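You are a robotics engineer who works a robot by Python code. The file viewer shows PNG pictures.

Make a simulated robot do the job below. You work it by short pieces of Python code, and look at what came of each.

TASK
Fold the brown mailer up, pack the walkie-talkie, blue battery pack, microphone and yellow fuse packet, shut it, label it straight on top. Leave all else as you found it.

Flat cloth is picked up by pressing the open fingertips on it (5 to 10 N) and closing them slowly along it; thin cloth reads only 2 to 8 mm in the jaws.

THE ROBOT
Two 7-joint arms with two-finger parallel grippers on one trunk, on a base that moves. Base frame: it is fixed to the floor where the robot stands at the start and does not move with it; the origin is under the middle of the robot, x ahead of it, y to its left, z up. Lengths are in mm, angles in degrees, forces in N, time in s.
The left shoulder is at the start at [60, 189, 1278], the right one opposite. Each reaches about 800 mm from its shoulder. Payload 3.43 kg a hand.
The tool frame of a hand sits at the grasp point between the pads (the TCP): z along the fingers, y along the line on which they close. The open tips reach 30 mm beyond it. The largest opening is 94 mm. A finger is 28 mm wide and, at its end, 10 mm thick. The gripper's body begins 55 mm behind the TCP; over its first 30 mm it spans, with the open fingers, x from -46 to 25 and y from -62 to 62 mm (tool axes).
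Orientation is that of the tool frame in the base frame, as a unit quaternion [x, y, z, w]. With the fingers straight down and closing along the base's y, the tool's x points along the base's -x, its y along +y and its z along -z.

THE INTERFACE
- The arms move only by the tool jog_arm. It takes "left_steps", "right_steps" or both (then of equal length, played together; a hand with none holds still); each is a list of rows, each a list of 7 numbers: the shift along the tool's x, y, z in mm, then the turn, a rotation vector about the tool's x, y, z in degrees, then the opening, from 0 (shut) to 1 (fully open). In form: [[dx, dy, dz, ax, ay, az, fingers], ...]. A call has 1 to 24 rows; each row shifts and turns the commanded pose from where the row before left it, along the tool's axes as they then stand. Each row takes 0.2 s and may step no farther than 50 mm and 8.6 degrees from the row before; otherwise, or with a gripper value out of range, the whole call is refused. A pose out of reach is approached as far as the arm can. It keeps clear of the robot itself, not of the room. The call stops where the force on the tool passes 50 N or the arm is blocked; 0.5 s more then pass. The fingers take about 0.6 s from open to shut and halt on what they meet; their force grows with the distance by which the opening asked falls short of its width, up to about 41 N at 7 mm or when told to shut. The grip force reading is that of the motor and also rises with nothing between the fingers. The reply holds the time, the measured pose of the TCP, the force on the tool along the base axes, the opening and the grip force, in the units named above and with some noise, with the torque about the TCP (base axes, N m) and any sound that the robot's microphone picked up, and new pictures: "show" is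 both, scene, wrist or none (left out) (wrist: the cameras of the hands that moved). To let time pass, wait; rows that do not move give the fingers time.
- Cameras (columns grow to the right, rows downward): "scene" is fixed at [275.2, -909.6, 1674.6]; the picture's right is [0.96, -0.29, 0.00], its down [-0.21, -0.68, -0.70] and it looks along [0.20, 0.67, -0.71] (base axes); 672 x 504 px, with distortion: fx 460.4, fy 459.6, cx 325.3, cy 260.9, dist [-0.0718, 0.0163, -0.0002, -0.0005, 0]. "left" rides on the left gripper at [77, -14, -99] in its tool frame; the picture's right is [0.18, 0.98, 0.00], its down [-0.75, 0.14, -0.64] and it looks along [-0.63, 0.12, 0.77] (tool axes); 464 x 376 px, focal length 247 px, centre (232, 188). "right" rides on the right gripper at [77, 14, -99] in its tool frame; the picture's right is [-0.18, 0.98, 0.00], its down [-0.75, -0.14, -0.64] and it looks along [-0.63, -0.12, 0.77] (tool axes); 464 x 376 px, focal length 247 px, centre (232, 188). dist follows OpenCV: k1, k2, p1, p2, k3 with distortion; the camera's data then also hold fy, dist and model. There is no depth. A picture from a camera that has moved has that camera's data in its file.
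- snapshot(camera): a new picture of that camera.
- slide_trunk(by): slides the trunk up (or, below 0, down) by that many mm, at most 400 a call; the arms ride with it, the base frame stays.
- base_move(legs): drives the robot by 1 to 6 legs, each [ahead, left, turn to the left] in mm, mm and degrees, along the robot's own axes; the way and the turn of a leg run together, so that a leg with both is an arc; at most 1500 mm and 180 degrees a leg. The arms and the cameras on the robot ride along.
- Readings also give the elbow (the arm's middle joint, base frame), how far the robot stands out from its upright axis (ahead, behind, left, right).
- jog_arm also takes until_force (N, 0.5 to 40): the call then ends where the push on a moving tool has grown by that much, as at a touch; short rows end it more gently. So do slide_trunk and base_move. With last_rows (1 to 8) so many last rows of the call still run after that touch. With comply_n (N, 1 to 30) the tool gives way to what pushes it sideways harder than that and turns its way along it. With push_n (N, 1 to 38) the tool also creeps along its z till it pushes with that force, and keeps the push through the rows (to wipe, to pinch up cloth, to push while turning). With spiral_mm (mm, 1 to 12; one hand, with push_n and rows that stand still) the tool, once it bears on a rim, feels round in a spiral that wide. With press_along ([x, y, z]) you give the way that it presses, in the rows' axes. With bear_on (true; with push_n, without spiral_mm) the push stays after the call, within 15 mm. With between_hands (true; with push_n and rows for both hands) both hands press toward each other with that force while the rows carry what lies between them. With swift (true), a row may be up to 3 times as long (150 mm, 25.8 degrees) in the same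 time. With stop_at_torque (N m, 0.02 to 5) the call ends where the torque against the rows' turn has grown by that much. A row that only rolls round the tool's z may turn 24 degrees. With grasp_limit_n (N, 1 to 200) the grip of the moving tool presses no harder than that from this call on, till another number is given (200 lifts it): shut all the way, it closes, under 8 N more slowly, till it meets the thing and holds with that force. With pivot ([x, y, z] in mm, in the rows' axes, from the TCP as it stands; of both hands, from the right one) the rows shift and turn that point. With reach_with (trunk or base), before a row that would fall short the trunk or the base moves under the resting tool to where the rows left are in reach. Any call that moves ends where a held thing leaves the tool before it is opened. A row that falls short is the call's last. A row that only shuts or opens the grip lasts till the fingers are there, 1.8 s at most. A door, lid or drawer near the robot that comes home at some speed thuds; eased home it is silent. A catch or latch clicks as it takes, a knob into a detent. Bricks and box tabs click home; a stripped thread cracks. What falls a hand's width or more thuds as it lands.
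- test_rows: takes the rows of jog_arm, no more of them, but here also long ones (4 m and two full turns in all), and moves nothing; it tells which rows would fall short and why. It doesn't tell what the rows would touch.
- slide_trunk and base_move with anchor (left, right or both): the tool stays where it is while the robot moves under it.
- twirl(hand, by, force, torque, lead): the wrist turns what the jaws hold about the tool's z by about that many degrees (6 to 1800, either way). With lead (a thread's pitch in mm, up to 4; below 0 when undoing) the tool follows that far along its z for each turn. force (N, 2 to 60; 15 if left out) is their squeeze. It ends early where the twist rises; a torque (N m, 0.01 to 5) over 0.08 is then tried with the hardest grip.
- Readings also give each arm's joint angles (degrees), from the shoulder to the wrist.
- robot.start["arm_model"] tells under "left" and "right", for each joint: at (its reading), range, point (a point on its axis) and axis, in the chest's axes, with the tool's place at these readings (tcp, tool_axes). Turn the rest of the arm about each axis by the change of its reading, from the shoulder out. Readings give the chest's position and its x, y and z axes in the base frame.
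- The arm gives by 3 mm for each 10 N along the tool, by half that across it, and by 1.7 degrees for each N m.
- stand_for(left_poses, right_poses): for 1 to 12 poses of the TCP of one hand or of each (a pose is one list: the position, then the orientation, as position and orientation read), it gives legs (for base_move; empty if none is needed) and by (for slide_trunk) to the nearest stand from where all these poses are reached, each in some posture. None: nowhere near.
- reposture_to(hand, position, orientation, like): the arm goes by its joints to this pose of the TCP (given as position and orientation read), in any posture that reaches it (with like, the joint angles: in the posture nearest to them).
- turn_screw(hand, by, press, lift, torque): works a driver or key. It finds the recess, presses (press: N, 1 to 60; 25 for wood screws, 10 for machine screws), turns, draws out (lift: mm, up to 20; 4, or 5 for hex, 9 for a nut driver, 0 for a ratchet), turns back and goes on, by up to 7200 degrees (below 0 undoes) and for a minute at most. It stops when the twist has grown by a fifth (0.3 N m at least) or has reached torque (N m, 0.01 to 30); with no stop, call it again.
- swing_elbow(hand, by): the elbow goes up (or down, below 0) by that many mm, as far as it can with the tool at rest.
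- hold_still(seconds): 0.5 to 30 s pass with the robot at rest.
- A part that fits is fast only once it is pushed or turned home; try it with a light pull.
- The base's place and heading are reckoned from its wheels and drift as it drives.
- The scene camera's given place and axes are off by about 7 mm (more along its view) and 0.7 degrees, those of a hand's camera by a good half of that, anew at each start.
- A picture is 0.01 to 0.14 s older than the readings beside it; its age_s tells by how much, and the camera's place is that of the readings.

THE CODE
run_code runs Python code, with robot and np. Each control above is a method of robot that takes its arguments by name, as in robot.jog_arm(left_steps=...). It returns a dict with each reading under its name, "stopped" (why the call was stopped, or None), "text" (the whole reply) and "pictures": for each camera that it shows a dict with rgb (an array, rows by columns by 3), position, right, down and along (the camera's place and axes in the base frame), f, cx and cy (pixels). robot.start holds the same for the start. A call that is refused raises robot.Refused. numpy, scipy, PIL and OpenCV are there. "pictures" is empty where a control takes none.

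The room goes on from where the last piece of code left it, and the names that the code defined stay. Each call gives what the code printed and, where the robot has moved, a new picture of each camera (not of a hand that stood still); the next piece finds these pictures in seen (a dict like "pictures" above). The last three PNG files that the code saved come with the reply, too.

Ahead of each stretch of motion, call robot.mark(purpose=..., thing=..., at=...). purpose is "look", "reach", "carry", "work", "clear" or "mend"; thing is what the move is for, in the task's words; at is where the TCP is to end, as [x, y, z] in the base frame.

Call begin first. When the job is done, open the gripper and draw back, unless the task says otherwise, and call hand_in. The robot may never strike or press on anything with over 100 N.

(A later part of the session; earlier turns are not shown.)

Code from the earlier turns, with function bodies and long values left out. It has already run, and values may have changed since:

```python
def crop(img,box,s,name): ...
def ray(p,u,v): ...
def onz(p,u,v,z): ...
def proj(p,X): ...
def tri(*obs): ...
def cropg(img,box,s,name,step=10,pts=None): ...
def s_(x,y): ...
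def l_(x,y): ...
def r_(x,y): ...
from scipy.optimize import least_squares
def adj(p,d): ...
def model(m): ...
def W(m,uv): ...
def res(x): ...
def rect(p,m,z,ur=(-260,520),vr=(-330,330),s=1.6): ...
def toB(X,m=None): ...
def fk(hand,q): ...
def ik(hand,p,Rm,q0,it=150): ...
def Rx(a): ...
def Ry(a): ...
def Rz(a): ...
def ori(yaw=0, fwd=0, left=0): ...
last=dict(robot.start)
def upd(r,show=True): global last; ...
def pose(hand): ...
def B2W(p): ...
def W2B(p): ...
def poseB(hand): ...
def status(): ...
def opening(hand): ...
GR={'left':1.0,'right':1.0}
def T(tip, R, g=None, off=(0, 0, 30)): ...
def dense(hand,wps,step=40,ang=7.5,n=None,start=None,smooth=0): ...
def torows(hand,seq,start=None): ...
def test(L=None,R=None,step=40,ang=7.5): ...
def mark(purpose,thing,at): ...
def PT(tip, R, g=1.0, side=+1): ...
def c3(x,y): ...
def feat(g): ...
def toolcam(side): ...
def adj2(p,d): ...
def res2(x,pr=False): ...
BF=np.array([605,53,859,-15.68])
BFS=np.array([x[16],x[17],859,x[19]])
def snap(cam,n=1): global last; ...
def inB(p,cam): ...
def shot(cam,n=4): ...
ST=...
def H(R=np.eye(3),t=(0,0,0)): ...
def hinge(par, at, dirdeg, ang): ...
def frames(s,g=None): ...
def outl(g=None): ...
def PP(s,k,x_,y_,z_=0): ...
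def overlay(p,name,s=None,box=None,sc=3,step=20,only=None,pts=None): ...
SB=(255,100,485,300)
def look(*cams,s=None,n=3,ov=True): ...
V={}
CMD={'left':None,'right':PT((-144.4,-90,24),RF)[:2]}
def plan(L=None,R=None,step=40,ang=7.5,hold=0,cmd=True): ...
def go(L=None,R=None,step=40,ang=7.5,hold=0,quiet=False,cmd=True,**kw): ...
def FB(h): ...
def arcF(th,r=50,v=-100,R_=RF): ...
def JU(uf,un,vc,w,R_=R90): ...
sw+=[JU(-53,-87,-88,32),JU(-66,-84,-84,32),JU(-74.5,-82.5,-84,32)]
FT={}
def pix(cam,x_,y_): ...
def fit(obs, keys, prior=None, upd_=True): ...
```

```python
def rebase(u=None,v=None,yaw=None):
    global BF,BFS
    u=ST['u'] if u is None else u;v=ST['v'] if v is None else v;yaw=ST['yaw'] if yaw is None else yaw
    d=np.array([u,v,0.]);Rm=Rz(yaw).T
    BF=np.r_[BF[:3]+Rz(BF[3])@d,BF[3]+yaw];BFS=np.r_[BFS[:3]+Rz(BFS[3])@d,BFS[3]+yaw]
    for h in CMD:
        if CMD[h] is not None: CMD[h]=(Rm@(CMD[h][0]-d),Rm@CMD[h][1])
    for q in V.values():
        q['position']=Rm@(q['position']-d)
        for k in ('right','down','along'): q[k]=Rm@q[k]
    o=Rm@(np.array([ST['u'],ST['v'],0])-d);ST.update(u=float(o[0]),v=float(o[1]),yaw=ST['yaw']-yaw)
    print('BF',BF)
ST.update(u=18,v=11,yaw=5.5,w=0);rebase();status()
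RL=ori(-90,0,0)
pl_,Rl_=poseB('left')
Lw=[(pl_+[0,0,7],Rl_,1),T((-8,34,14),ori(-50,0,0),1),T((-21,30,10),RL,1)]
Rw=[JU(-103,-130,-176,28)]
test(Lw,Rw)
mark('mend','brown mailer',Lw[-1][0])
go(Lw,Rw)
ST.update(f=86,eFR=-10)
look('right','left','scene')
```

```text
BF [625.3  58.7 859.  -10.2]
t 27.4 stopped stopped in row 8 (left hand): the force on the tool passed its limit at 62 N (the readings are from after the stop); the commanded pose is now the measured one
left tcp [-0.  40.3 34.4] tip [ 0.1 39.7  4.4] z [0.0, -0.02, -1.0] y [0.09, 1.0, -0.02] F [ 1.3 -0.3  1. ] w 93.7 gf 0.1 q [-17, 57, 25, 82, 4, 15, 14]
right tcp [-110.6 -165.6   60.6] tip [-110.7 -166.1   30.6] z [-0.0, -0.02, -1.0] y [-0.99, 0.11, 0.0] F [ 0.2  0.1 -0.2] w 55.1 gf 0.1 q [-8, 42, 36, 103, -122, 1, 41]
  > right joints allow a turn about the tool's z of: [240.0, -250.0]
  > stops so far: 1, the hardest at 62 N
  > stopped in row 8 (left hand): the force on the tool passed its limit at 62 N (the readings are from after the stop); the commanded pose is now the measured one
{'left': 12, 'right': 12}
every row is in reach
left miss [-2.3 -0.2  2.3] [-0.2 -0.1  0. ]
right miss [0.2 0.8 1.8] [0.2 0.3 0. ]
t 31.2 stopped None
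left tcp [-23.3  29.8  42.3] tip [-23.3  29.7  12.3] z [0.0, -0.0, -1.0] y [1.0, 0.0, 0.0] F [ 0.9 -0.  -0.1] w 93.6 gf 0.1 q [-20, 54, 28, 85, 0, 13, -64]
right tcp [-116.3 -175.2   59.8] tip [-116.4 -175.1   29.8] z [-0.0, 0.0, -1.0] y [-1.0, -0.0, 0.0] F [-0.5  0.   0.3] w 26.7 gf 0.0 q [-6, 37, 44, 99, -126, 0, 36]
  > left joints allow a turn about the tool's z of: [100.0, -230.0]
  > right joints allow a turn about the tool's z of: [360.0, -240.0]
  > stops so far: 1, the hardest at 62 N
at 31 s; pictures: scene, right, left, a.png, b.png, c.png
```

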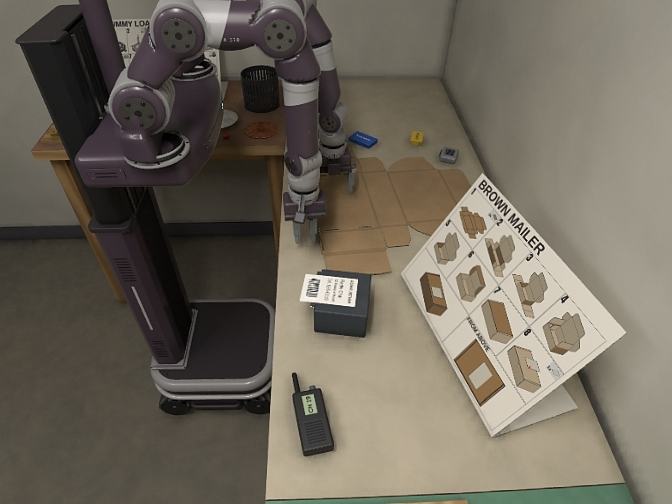

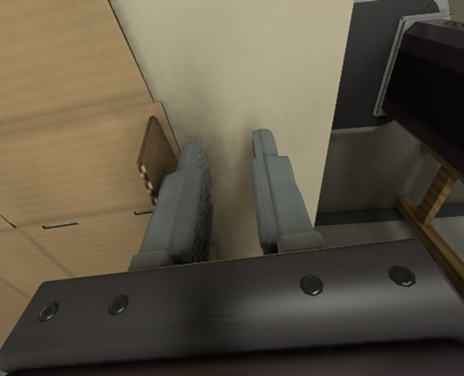

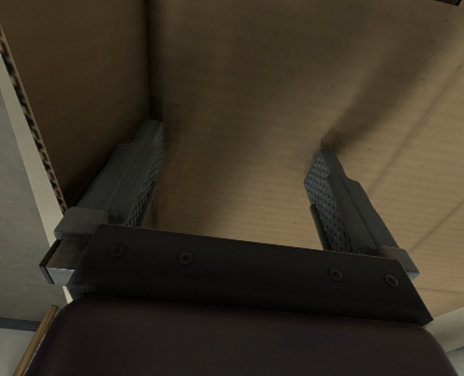

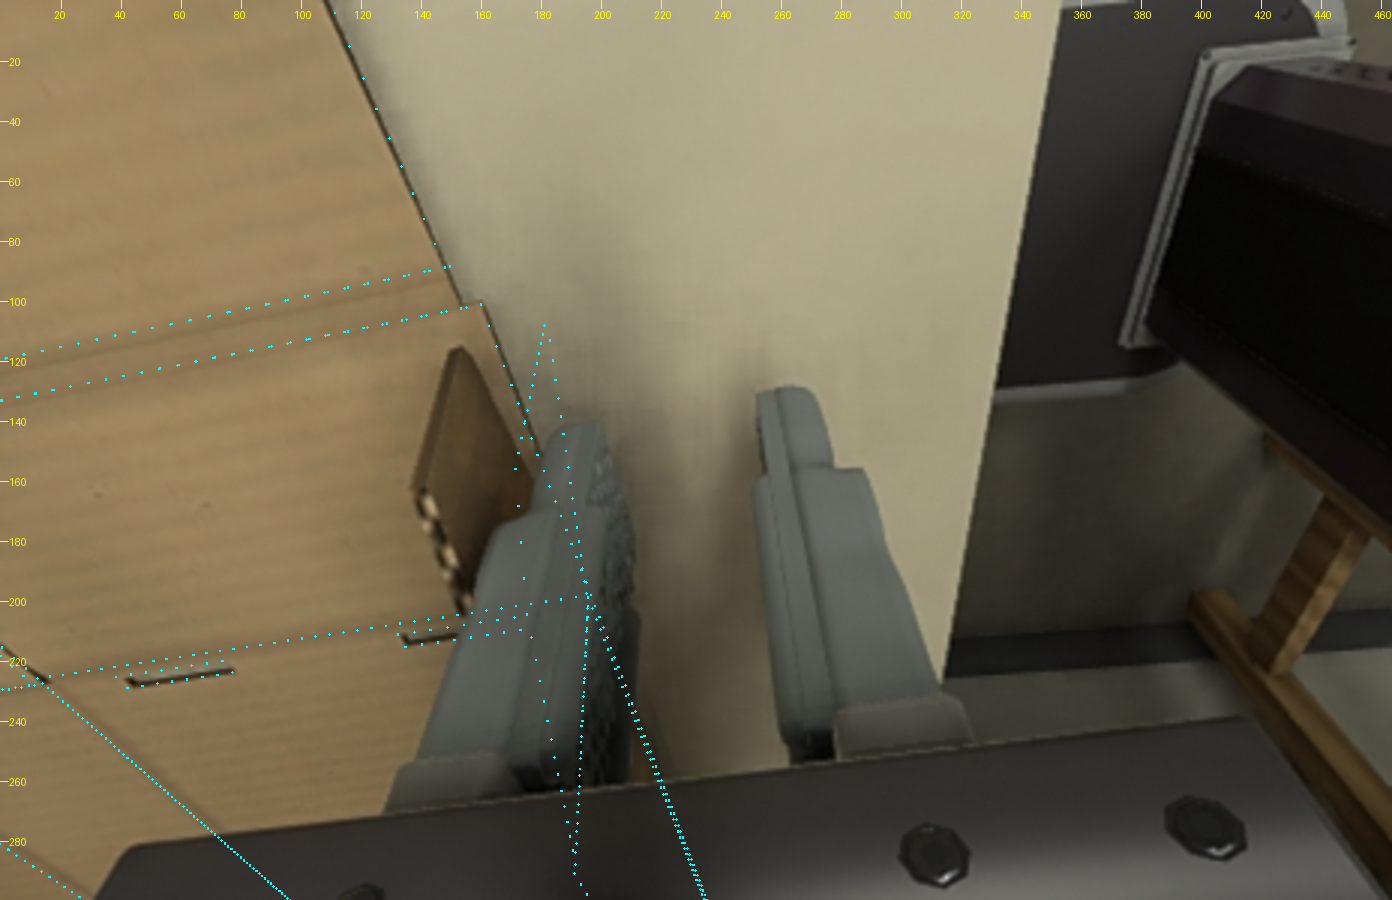

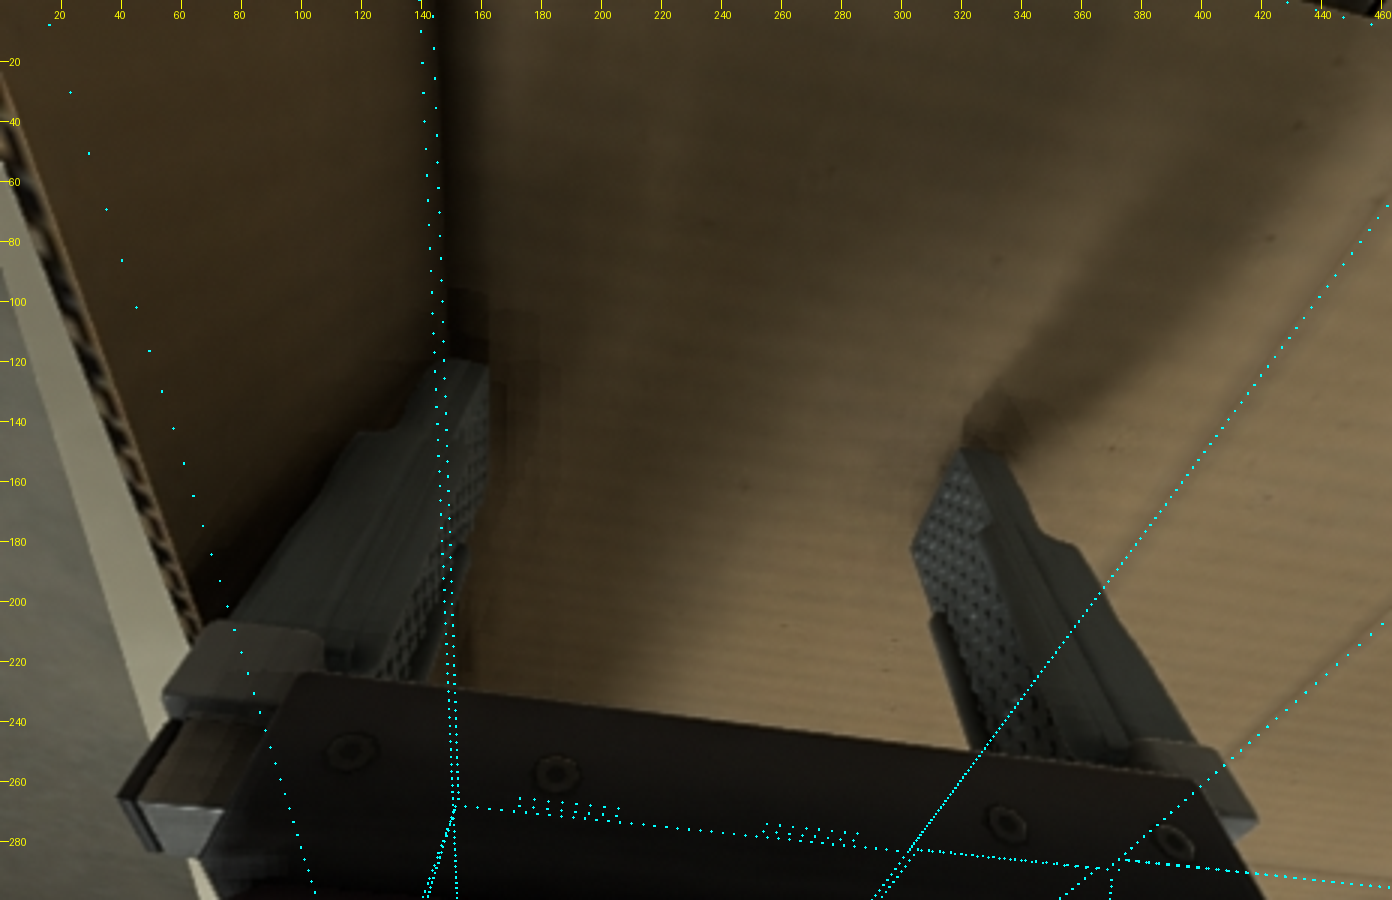

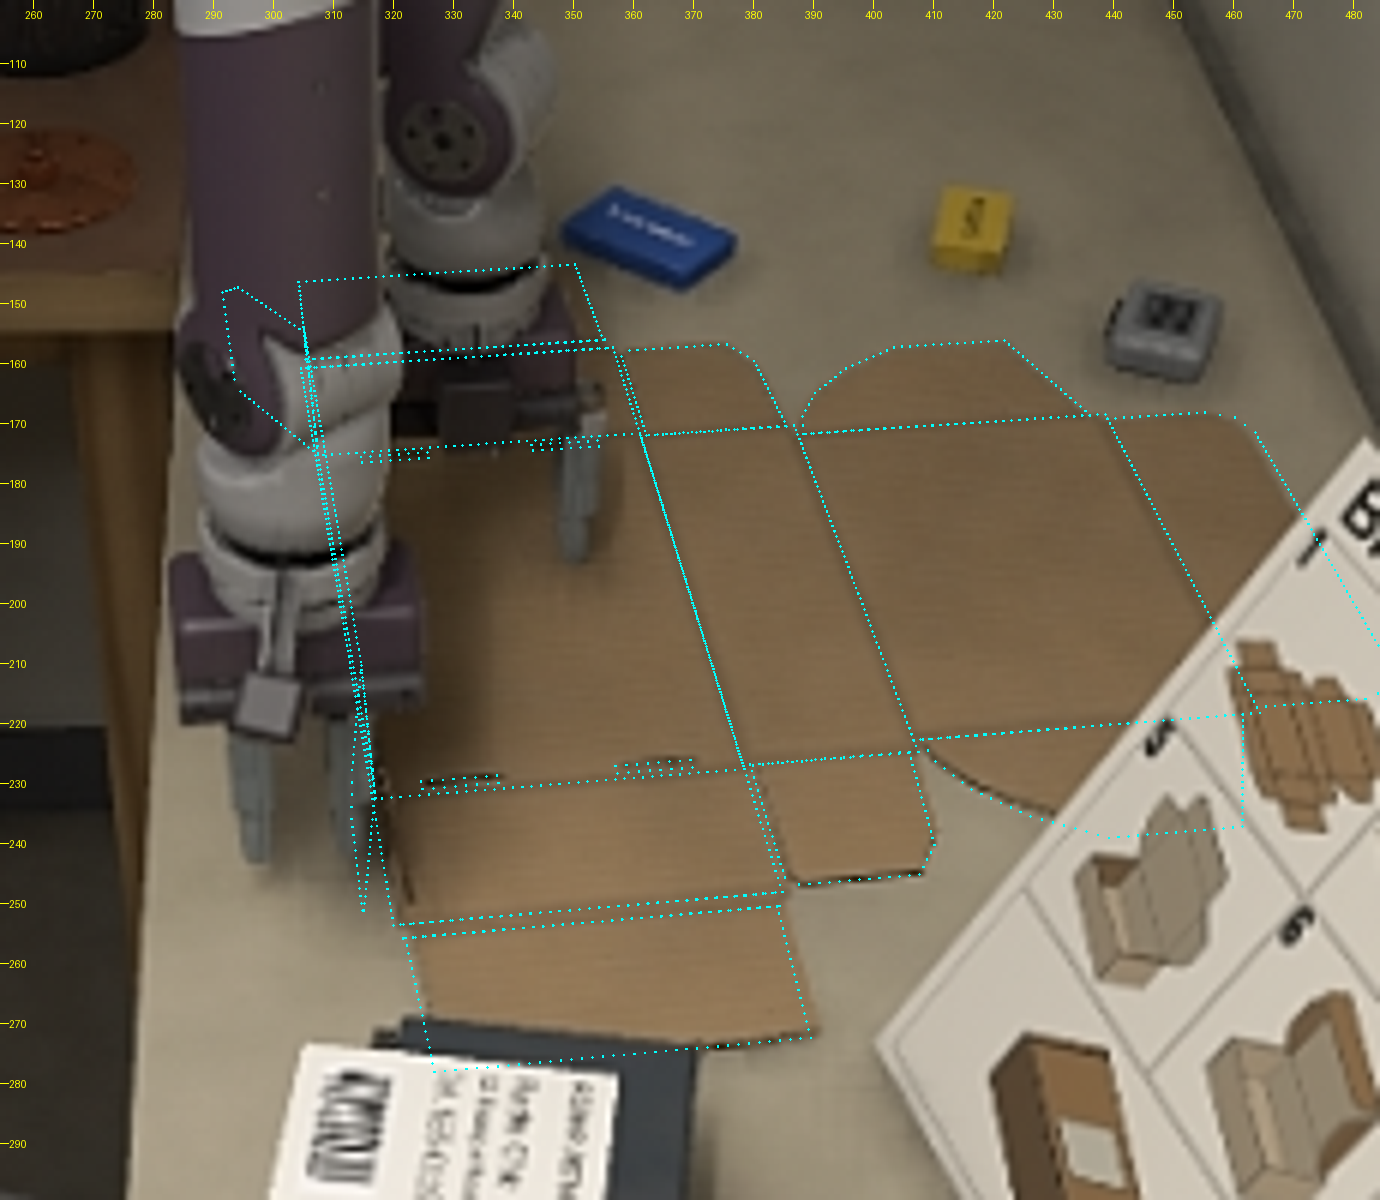

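```python
def bear(hand,n,rows=5):
    r=upd(robot.jog_arm(**{hand+'_steps':[[0,0,0,0,0,0,GR[hand]]]*rows},push_n=n,bear_on=True),False);CMD[hand]=None;status();return r
mark('work','brown mailer',(-21,30,33))
go([T((-21,30,4.5),RL,1)],cmd=False,quiet=True)
bear('left',20)
hx,hy=-82,-125.5
sw=[]
for psi,rr,un in ((0,52,-108),(30,52,-100),(60,51,-98),(90,50,-97)):
    uc,vc=hx+rr*np.sin(np.radians(psi)),hy-rr*np.cos(np.radians(psi))
    sw.append(JU(uc-7.5,un,vc,28))
mark('work','brown mailer front ear',JU(-76,-84,-84,28)[0])
go(None,sw,step=6,until_force=8,cmd=False)
ST.update(f=84,eFR=105)
look('right','left')
```

```text
t 33.1 stopped None
left tcp [-21.3  30.6  33. ] tip [-21.3  30.5   3. ] z [0.0, -0.0, -1.0] y [1.0, 0.0, 0.0] F [-4.6  2.5 19.6] w 93.7 gf 0.1 q [-20, 56, 28, 83, 0, 14, -64]
right tcp [-118.4 -175.5   60.3] tip [-118.6 -175.4   30.3] z [-0.0, 0.0, -1.0] y [-1.0, -0.0, 0.0] F [-0.5 -0.7  0.1] w 26.7 gf 0.0 q [-6, 38, 43, 99, -126, 0, 36]
  > left joints allow a turn about the tool's z of: [110.0, -230.0]
  > stops so far: 1, the hardest at 62 N
right miss [ 1.6 -1.4 -0.5] [ 0.4 -0.4 -0. ]
t 39.9 stopped None
left tcp [-21.1  30.4  33. ] tip [-21.1  30.3   3. ] z [0.0, -0.0, -1.0] y [1.0, 0.0, 0.0] F [-2.6  3.3 17.2] w 93.6 gf 0.0 q [-20, 57, 28, 82, 0, 13, -64]
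right tcp [ -66.6 -126.9   57.5] tip [ -66.4 -126.7   27.5] z [0.01, 0.01, -1.0] y [-1.0, 0.0, -0.01] F [ 0.5 -0.5  0.4] w 57.6 gf 0.4 q [-14, 71, -12, 120, -159, -1, 77]
  > right joints allow a turn about the tool's z of: [260.0, -100.0]
  > stops so far: 1, the hardest at 62 N
at 40 s; pictures: scene, right, left, a.png, b.png
```

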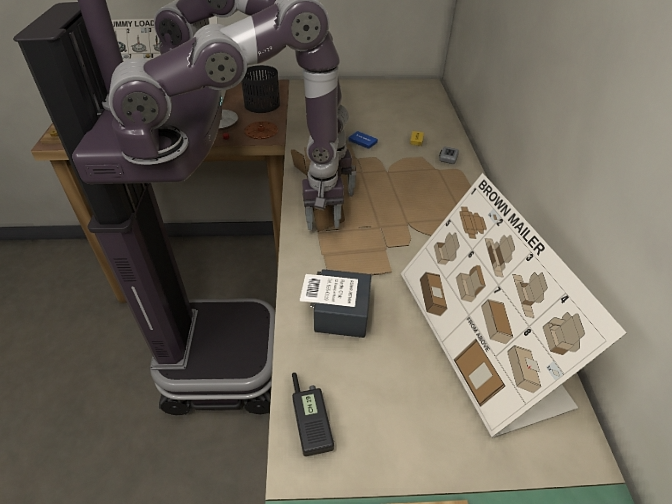

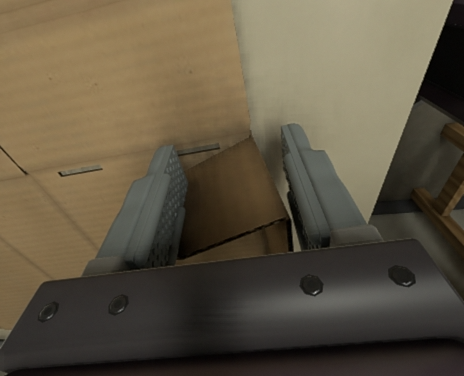

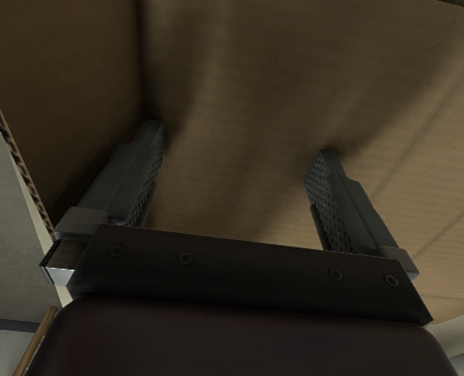

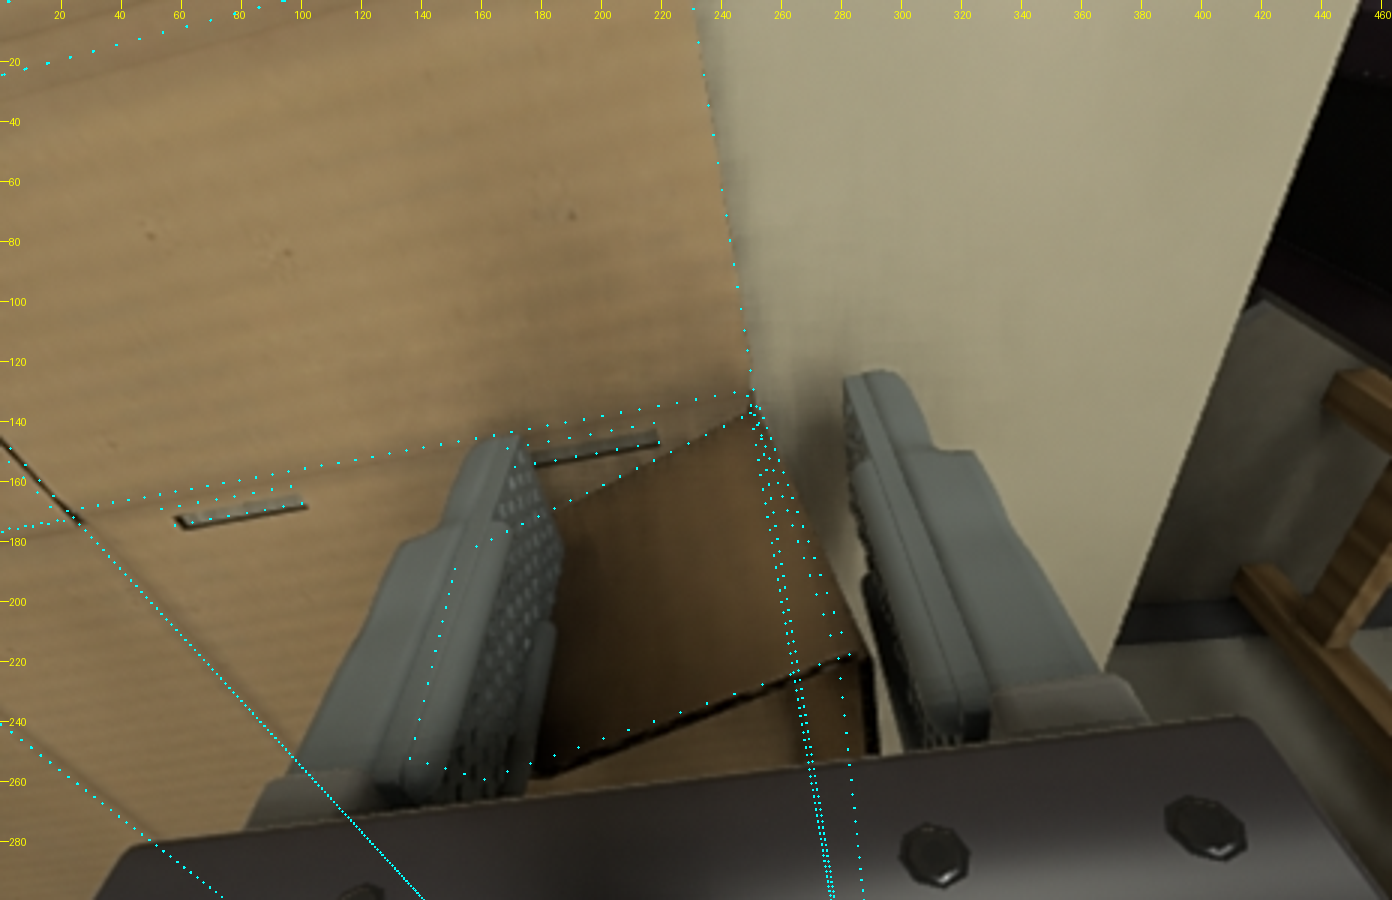

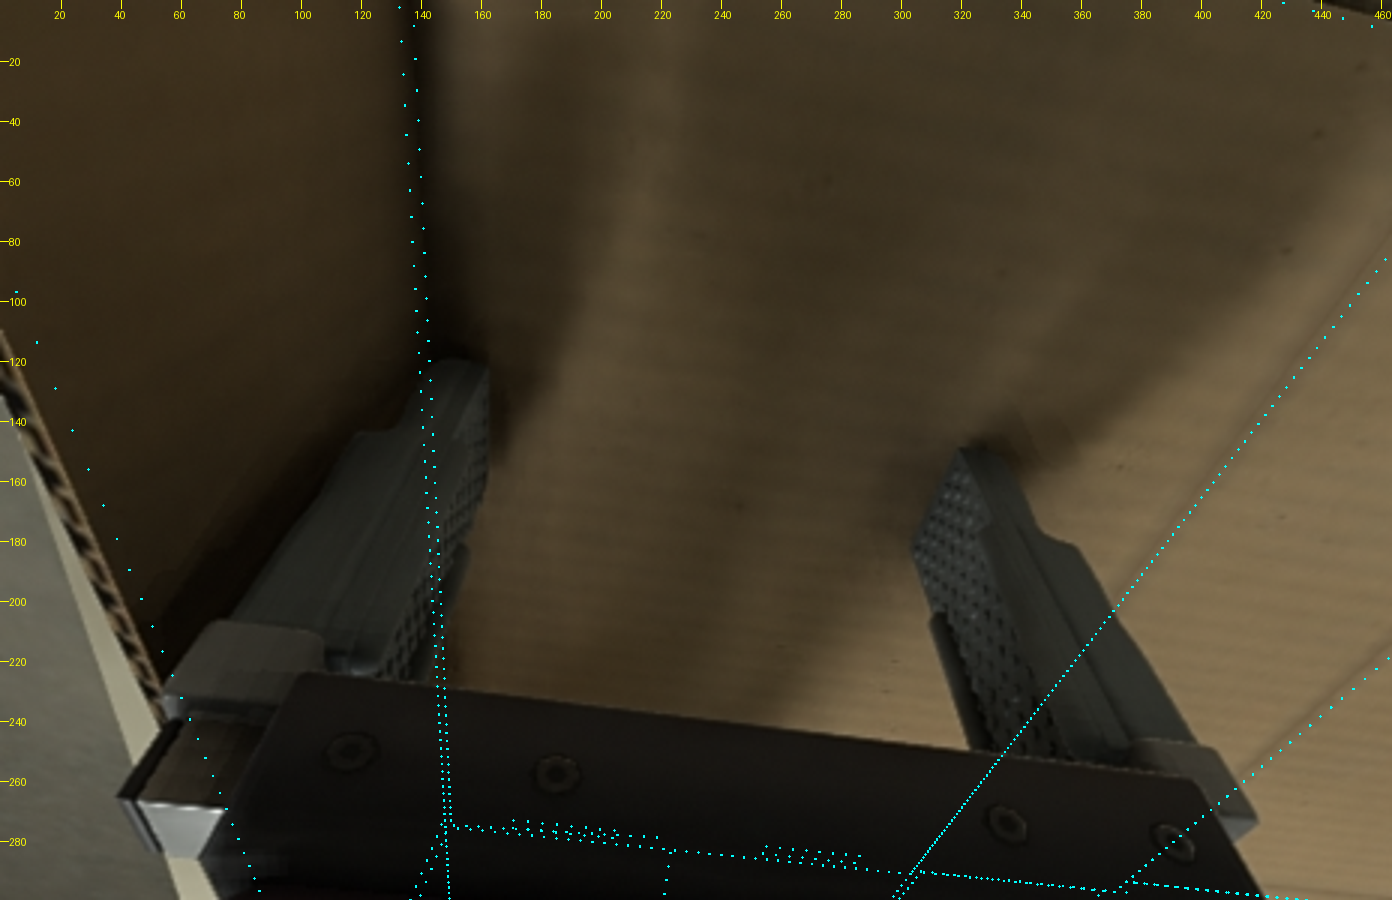

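```python
R97=ori(90,7,0)
sq=[JU(-44,-94,-102,28,ori(90,3,0)),JU(-55,-91,-87,28,ori(90,6,0)),JU(-68,-88.5,-82,28,R97),JU(-80.5,-87.5,-82,28,R97)]
test(None,sq,step=7)
go(None,sq,step=7,hold=3,until_force=10,cmd=False)
ST.update(f=83,eFR=172)
look('right','left')
```

```text
{'right': 8}
every row is in reach
right miss [ 4.3 -1.2  0.1] [-0.5 -0.4 -0.5]
t 42.9 stopped stopped in row 9 (right hand): the force on the tool changed by as much as was asked; the commanded pose now lies on the row's line, as far along as the tool got
left tcp [-20.9  30.4  32.9] tip [-20.9  30.4   2.9] z [0.0, 0.0, -1.0] y [1.0, 0.0, 0.0] F [-3.5  3.4 20.7] w 93.4 gf 0.0 q [-20, 53, 28, 84, 0, 15, -64]
right tcp [-83.3 -83.2  57.9] tip [-79.5 -83.4  28.1] z [0.13, -0.01, -0.99] y [-0.99, 0.01, -0.13] F [ 0.4 -5.9  1.5] w 13.8 gf 33.8 q [-23, 58, 5, 119, -163, 9, 91]
  > right joints allow a turn about the tool's z of: [180.0, -130.0]
  > stops so far: 1, the hardest at 62 N
  > stopped in row 9 (right hand): the force on the tool changed by as much as was asked; the commanded pose now lies on the row's line, as far along as the tool got
at 43 s; pictures: scene, right, a.png, b.png
```

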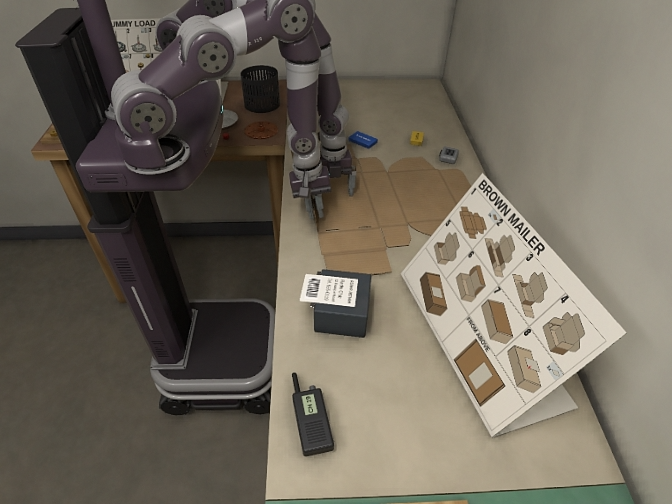

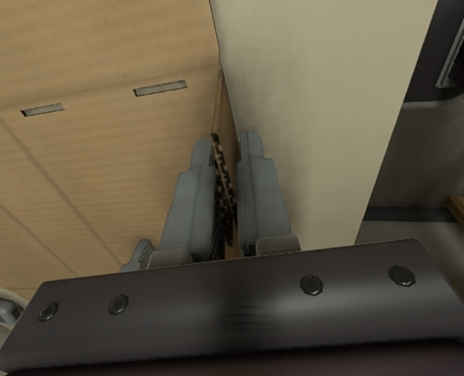

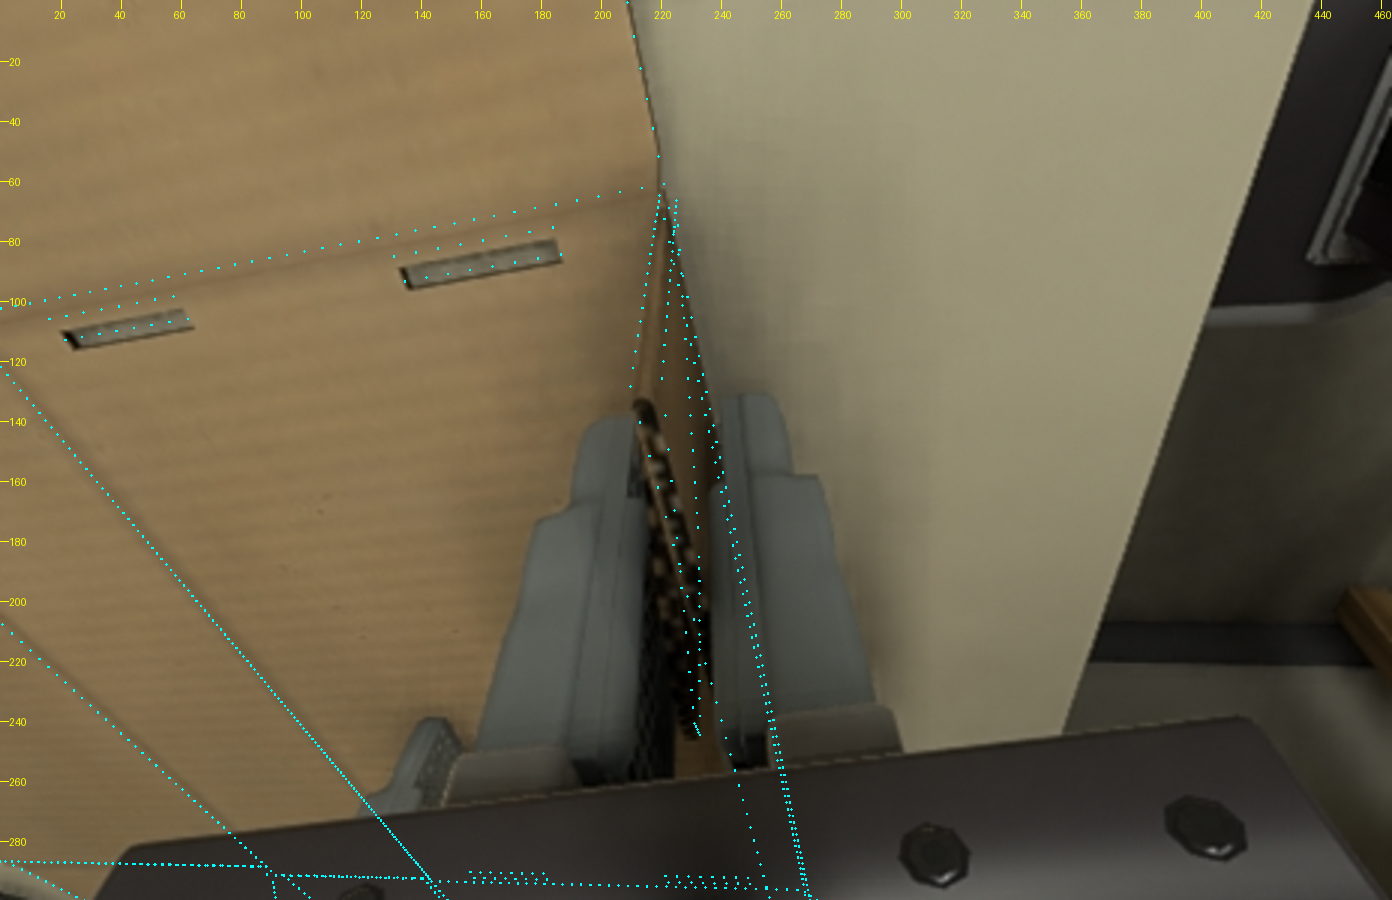

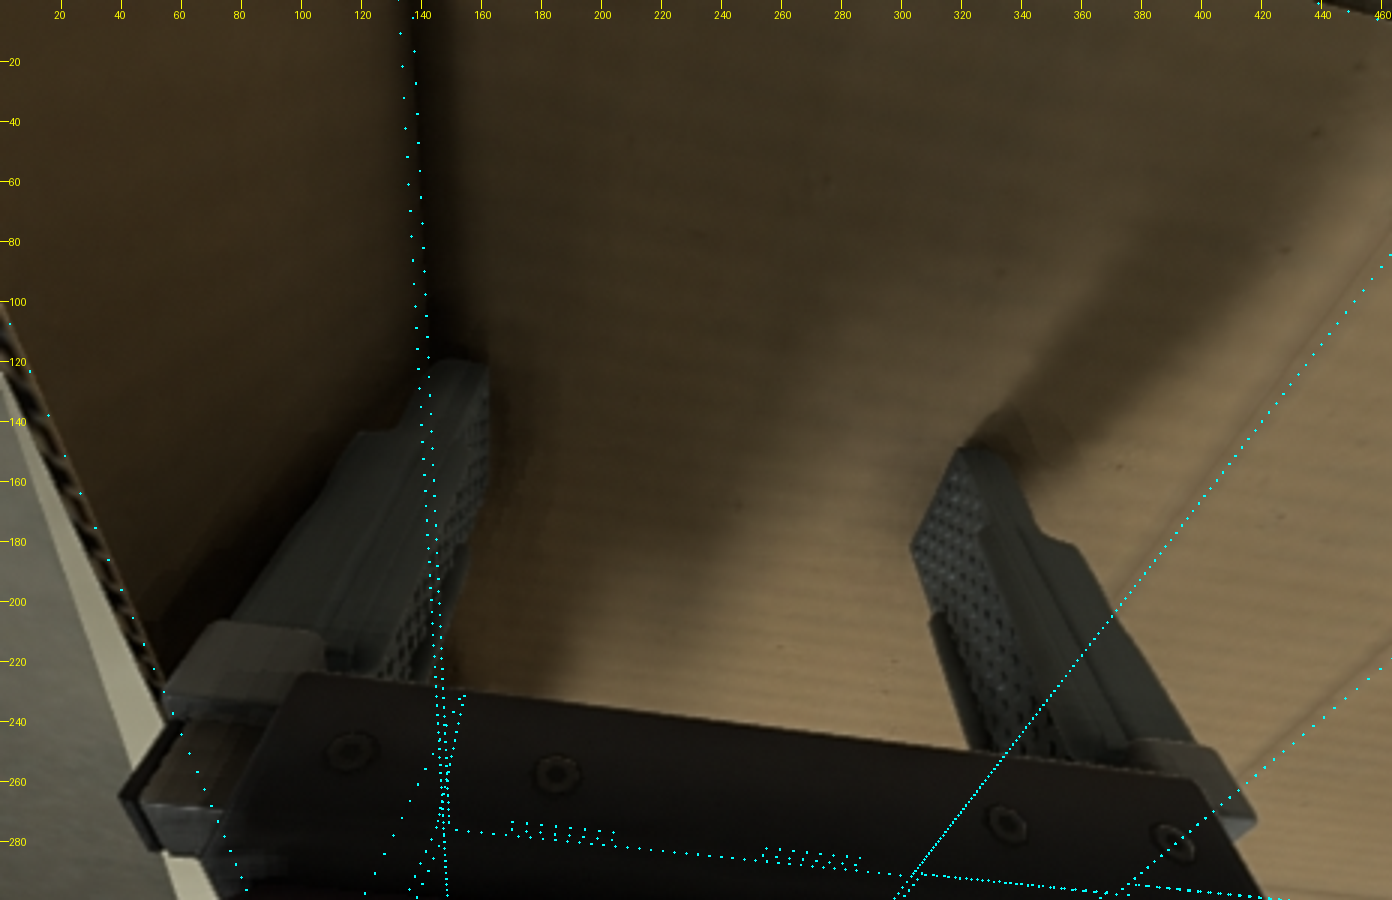

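```python
GR['right']=12/94
rel=[JU(-60,-92,-85,28,R97),JU(-42,-97,-104,30,ori(90,5,0)),JU(-40,-100,-135,34,ori(90,3,0)),JU(-38,-98,-168,40,ori(90,0,0))]
def JV(vo,vi,uc,w,R_=None):
    # jaws along v: pads at vo and vi
    R_=ori() if R_ is None else R_
    return T((uc,(vo+vi)/2,w),R_,abs(vo-vi)/94)
nxt=[T((20,-175,55),ori(45,0,0),0.8),JV(-212,-118,116,22,ori(0,0,3))]
test(None,rel+nxt,step=25)
mark('reach','brown mailer back ear',nxt[-1][0])
go(None,rel,step=16,cmd=False)
ST.update(f=84,eFR=92)
look('right','scene')
```

```text
{'right': 16}
right hand would fall short: row 4 (row 4: the arm can't take that pose from this posture; short by 19.0 mm and 3.0 degrees; another posture of the arm reaches the last pose; with reach_with the robot looks for a place from which the rows are in reach)
right miss [-1.9  0.7 -1.6] [0.8 0.1 0. ]
t 47.2 stopped None
left tcp [-20.2  29.7  34.6] tip [-20.1  29.6   4.6] z [0.0, -0.0, -1.0] y [1.0, 0.0, 0.0] F [-0.9  0.6 20.2] w 93.9 gf 0.1 q [-20, 54, 28, 83, 0, 14, -64]
right tcp [ -69.9 -167.3   68.4] tip [ -70.  -166.9   38.4] z [-0.0, 0.01, -1.0] y [-1.0, -0.0, 0.0] F [-1.1  0.   0.1] w 60.0 gf 0.0 q [-7, 66, -11, 123, -165, -3, 76]
  > right joints allow a turn about the tool's z of: [260.0, -90.0]
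  > stops so far: 1, the hardest at 62 N
at 47 s; pictures: scene, right, a.png, b.png
```

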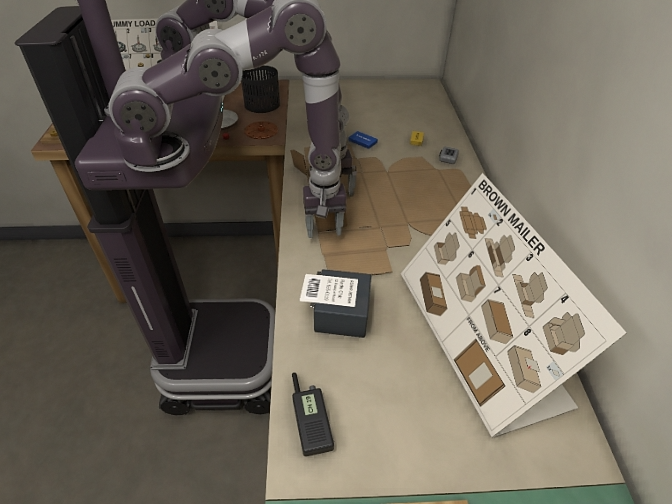

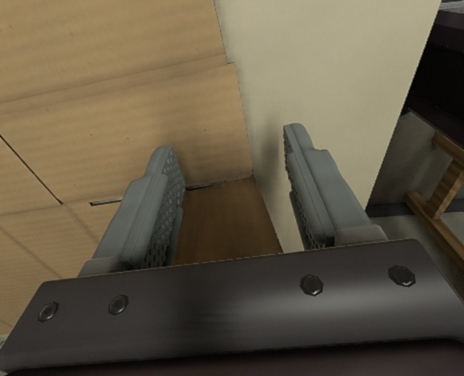

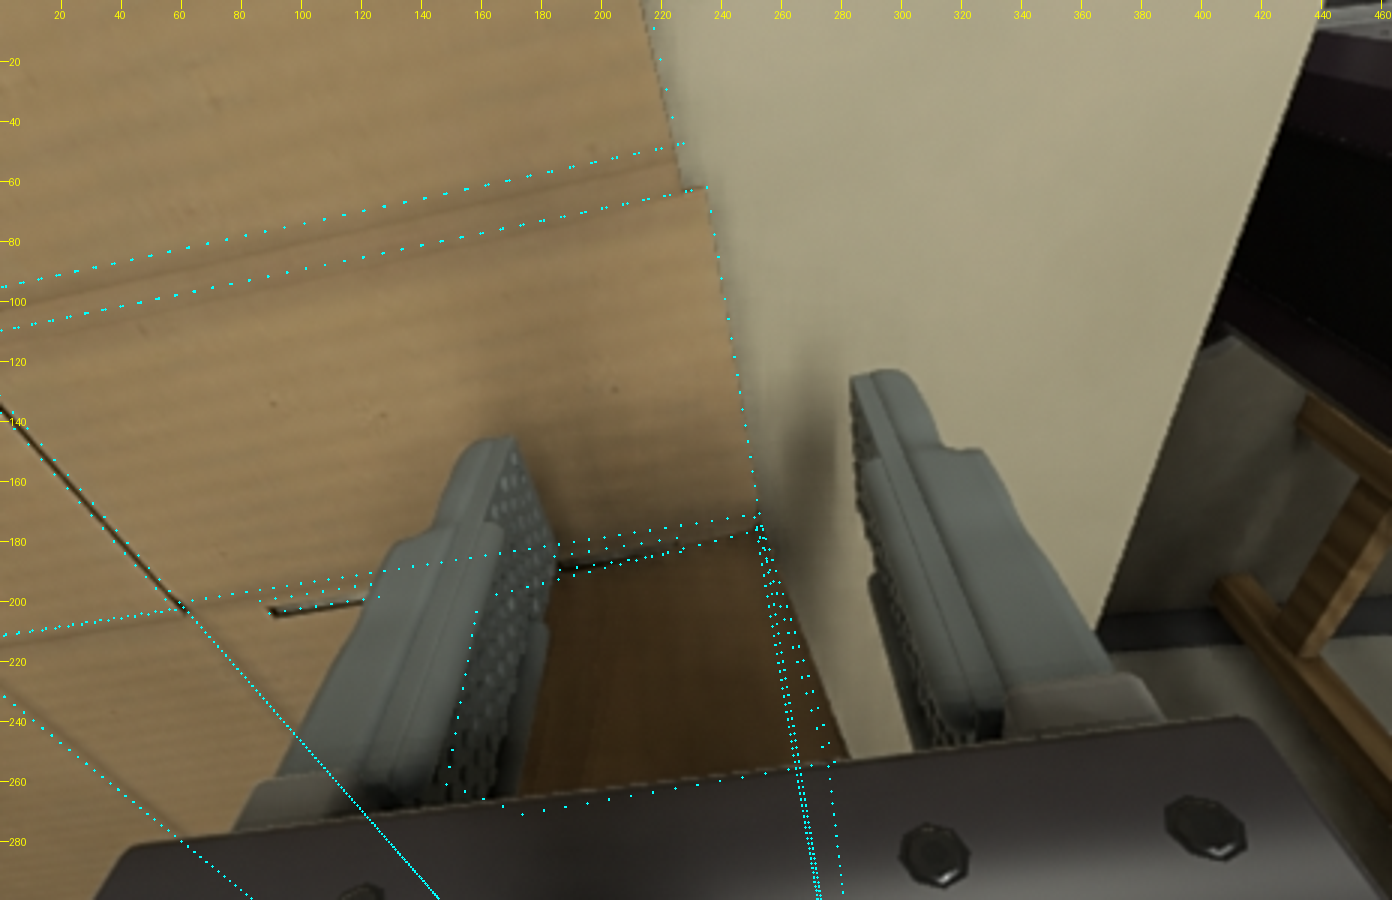

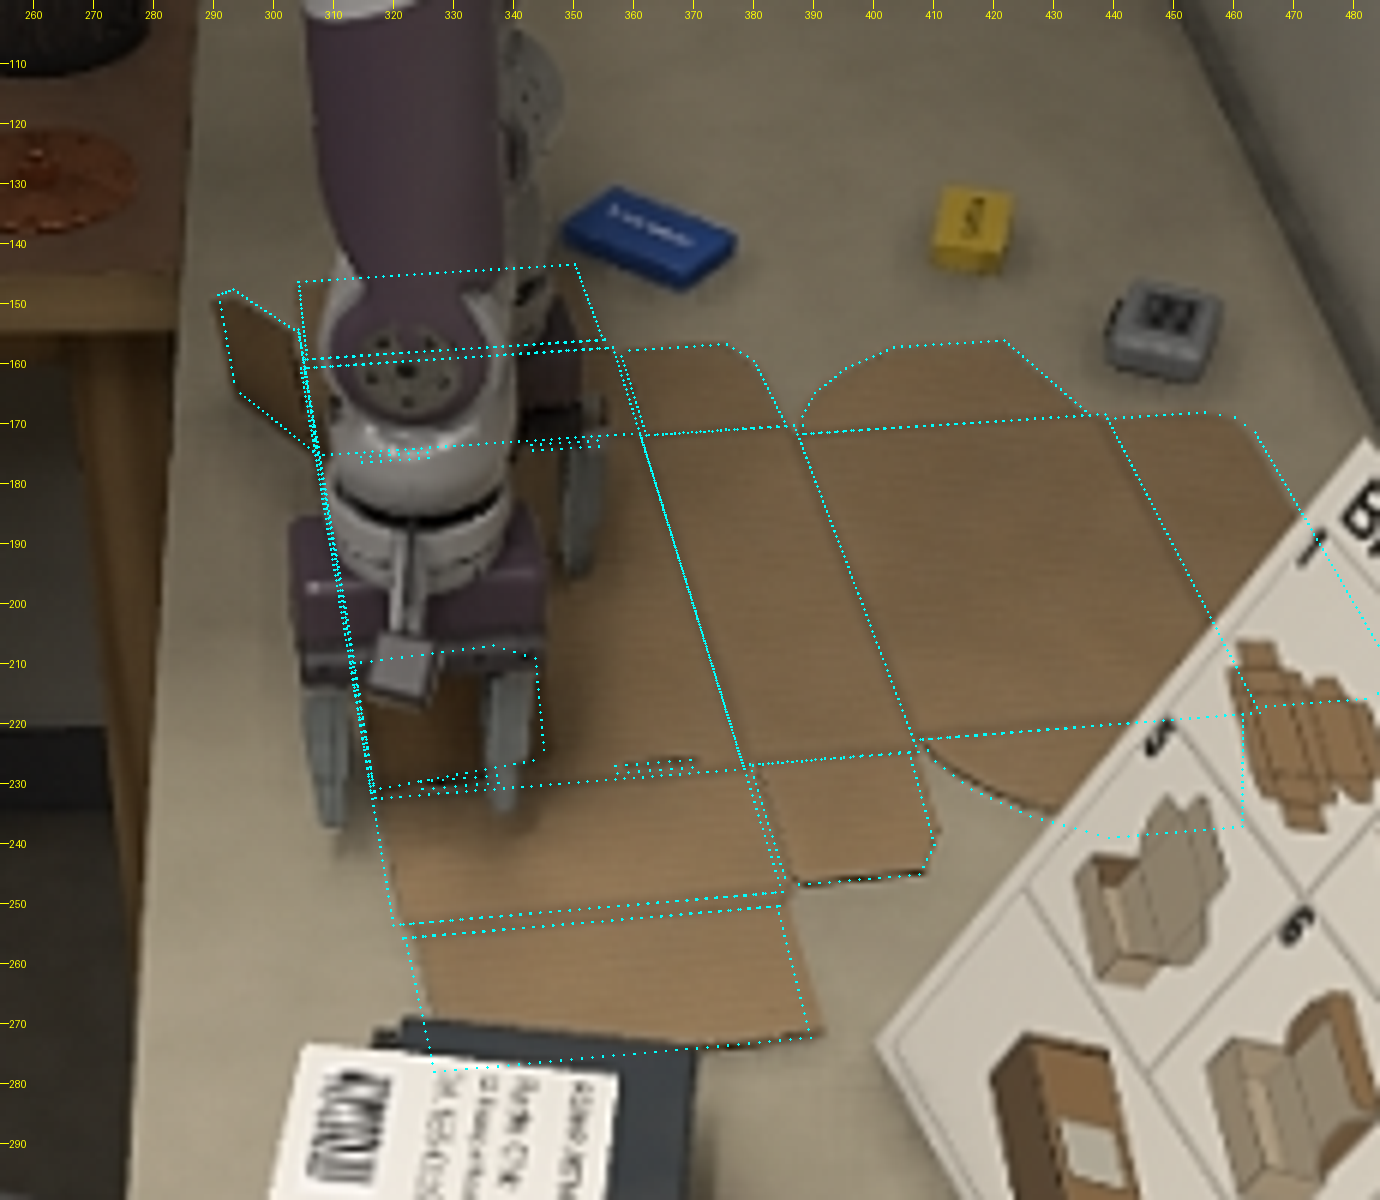

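```python
test(None,nxt,step=35)
def chestT(): return np.array(last['chest position']),np.array(last['chest axes']).T
def ikB(hand,p,R_,q0):
    c,A=chestT(); return ik(hand,A.T@(B2W(p)-c),A.T@Rz(BF[3])@R_,q0)
def fkB(hand,q):
    c,A=chestT(); p,R_,pts,_=fk(hand,q); return W2B(c+A@p),Rz(BF[3]).T@A@R_,np.array([W2B(c+A@x_) for x_ in pts])
print(last['chest position'],last['chest axes'],last['robot x, y, heading'],last['trunk travel left (down, up)'])
print(fkB('right',last['right_joint angles'])[0],poseB('right')[0])
for tg in [nxt[-1],JV(-206,-112,116,0,ori(0,0,3)),JV(-130,-36,116,60),T((122,-126,35),ori(0,-5,0)),T((40,-126,35),ori(0,15,0))]:
    print(ikB('right',tg[0],tg[1],[0,60,25,70,0,25,0]))
```

```text
{'right': 13}
every row is in reach
[182.9, 156.5, 1271.0] [[0.9618, -0.2736, -0.0002], [0.2736, 0.9618, 0.0004], [0.0001, -0.0005, 1.0]] [185.3, 153.9, -15.7] [-838.0, 152.0]
[ -71.3 -166.1   68.9] [ -69.9 -167.3   68.4]
(array([-5.6, 76.1, 11. , 48.1,  4.2, 44.9, -3.1]), np.float64(0.0252496559819182), np.float64(0.0022158875634926034))
(array([-6.2, 80.5, 10.1, 44.9,  4.2, 44.7, -2.5]), np.float64(0.08213262460485835), np.float64(0.005008815606595171))
(array([-15.7,  72. ,  10.1,  49.7,  -0. ,  48.3,  10. ]), np.float64(0.0011991137354793173), np.float64(0.0001784452491990551))
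(array([-10.9,  87. ,  -7.9,  51. ,   0.5,  54. ,   4.8]), np.float64(4.9349813559697076), np.float64(0.8982963190775339))
(array([-13. ,  44.2,  41.3,  74.7, -20.7,   5.4,  27.6]), np.float64(0.03075957369358399), np.float64(0.014889840977046716))
at 47 s; pictures: scene
```

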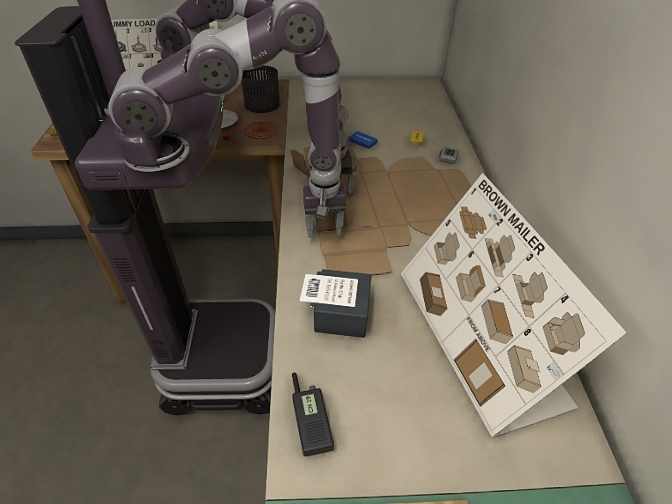

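```python
RE=ori(0,0,3)
def PV(tip,R_,g=1.0,side=-1): return PT(tip,R_,g,side)
nxt=[T((-20,-178,65),ori(65,0,0),0.8),T((60,-172,62),ori(25,0,0),1.0),PV((116,-210,25),RE)]
test(None,nxt,step=35)
go(None,nxt,step=35,cmd=False)
look('right','scene')
```

```text
{'right': 13}
every row is in reach
right miss [-2.9 -0.7 -0.3] [ 5.8 -2.9  0.1]
t 50.5 stopped None
left tcp [-20.1  29.7  34.7] tip [-20.   29.7   4.7] z [0.0, -0.0, -1.0] y [1.0, 0.0, 0.0] F [-1.3  0.3 15.7] w 93.8 gf 0.1 q [-20, 58, 36, 72, 0, 14, -64]
right tcp [ 113.1 -165.3   57.1] tip [ 114.6 -160.8   27.5] z [0.05, 0.15, -0.99] y [-0.01, 0.99, 0.15] F [-0.  -1.1  0.3] w 93.1 gf 0.2 q [-4, 90, -12, 65, -165, -36, 166]
  > right joints allow a turn about the tool's z of: [170.0, -170.0]
  > stops so far: 1, the hardest at 62 N
at 50 s; pictures: scene, right, a.png, b.png
```

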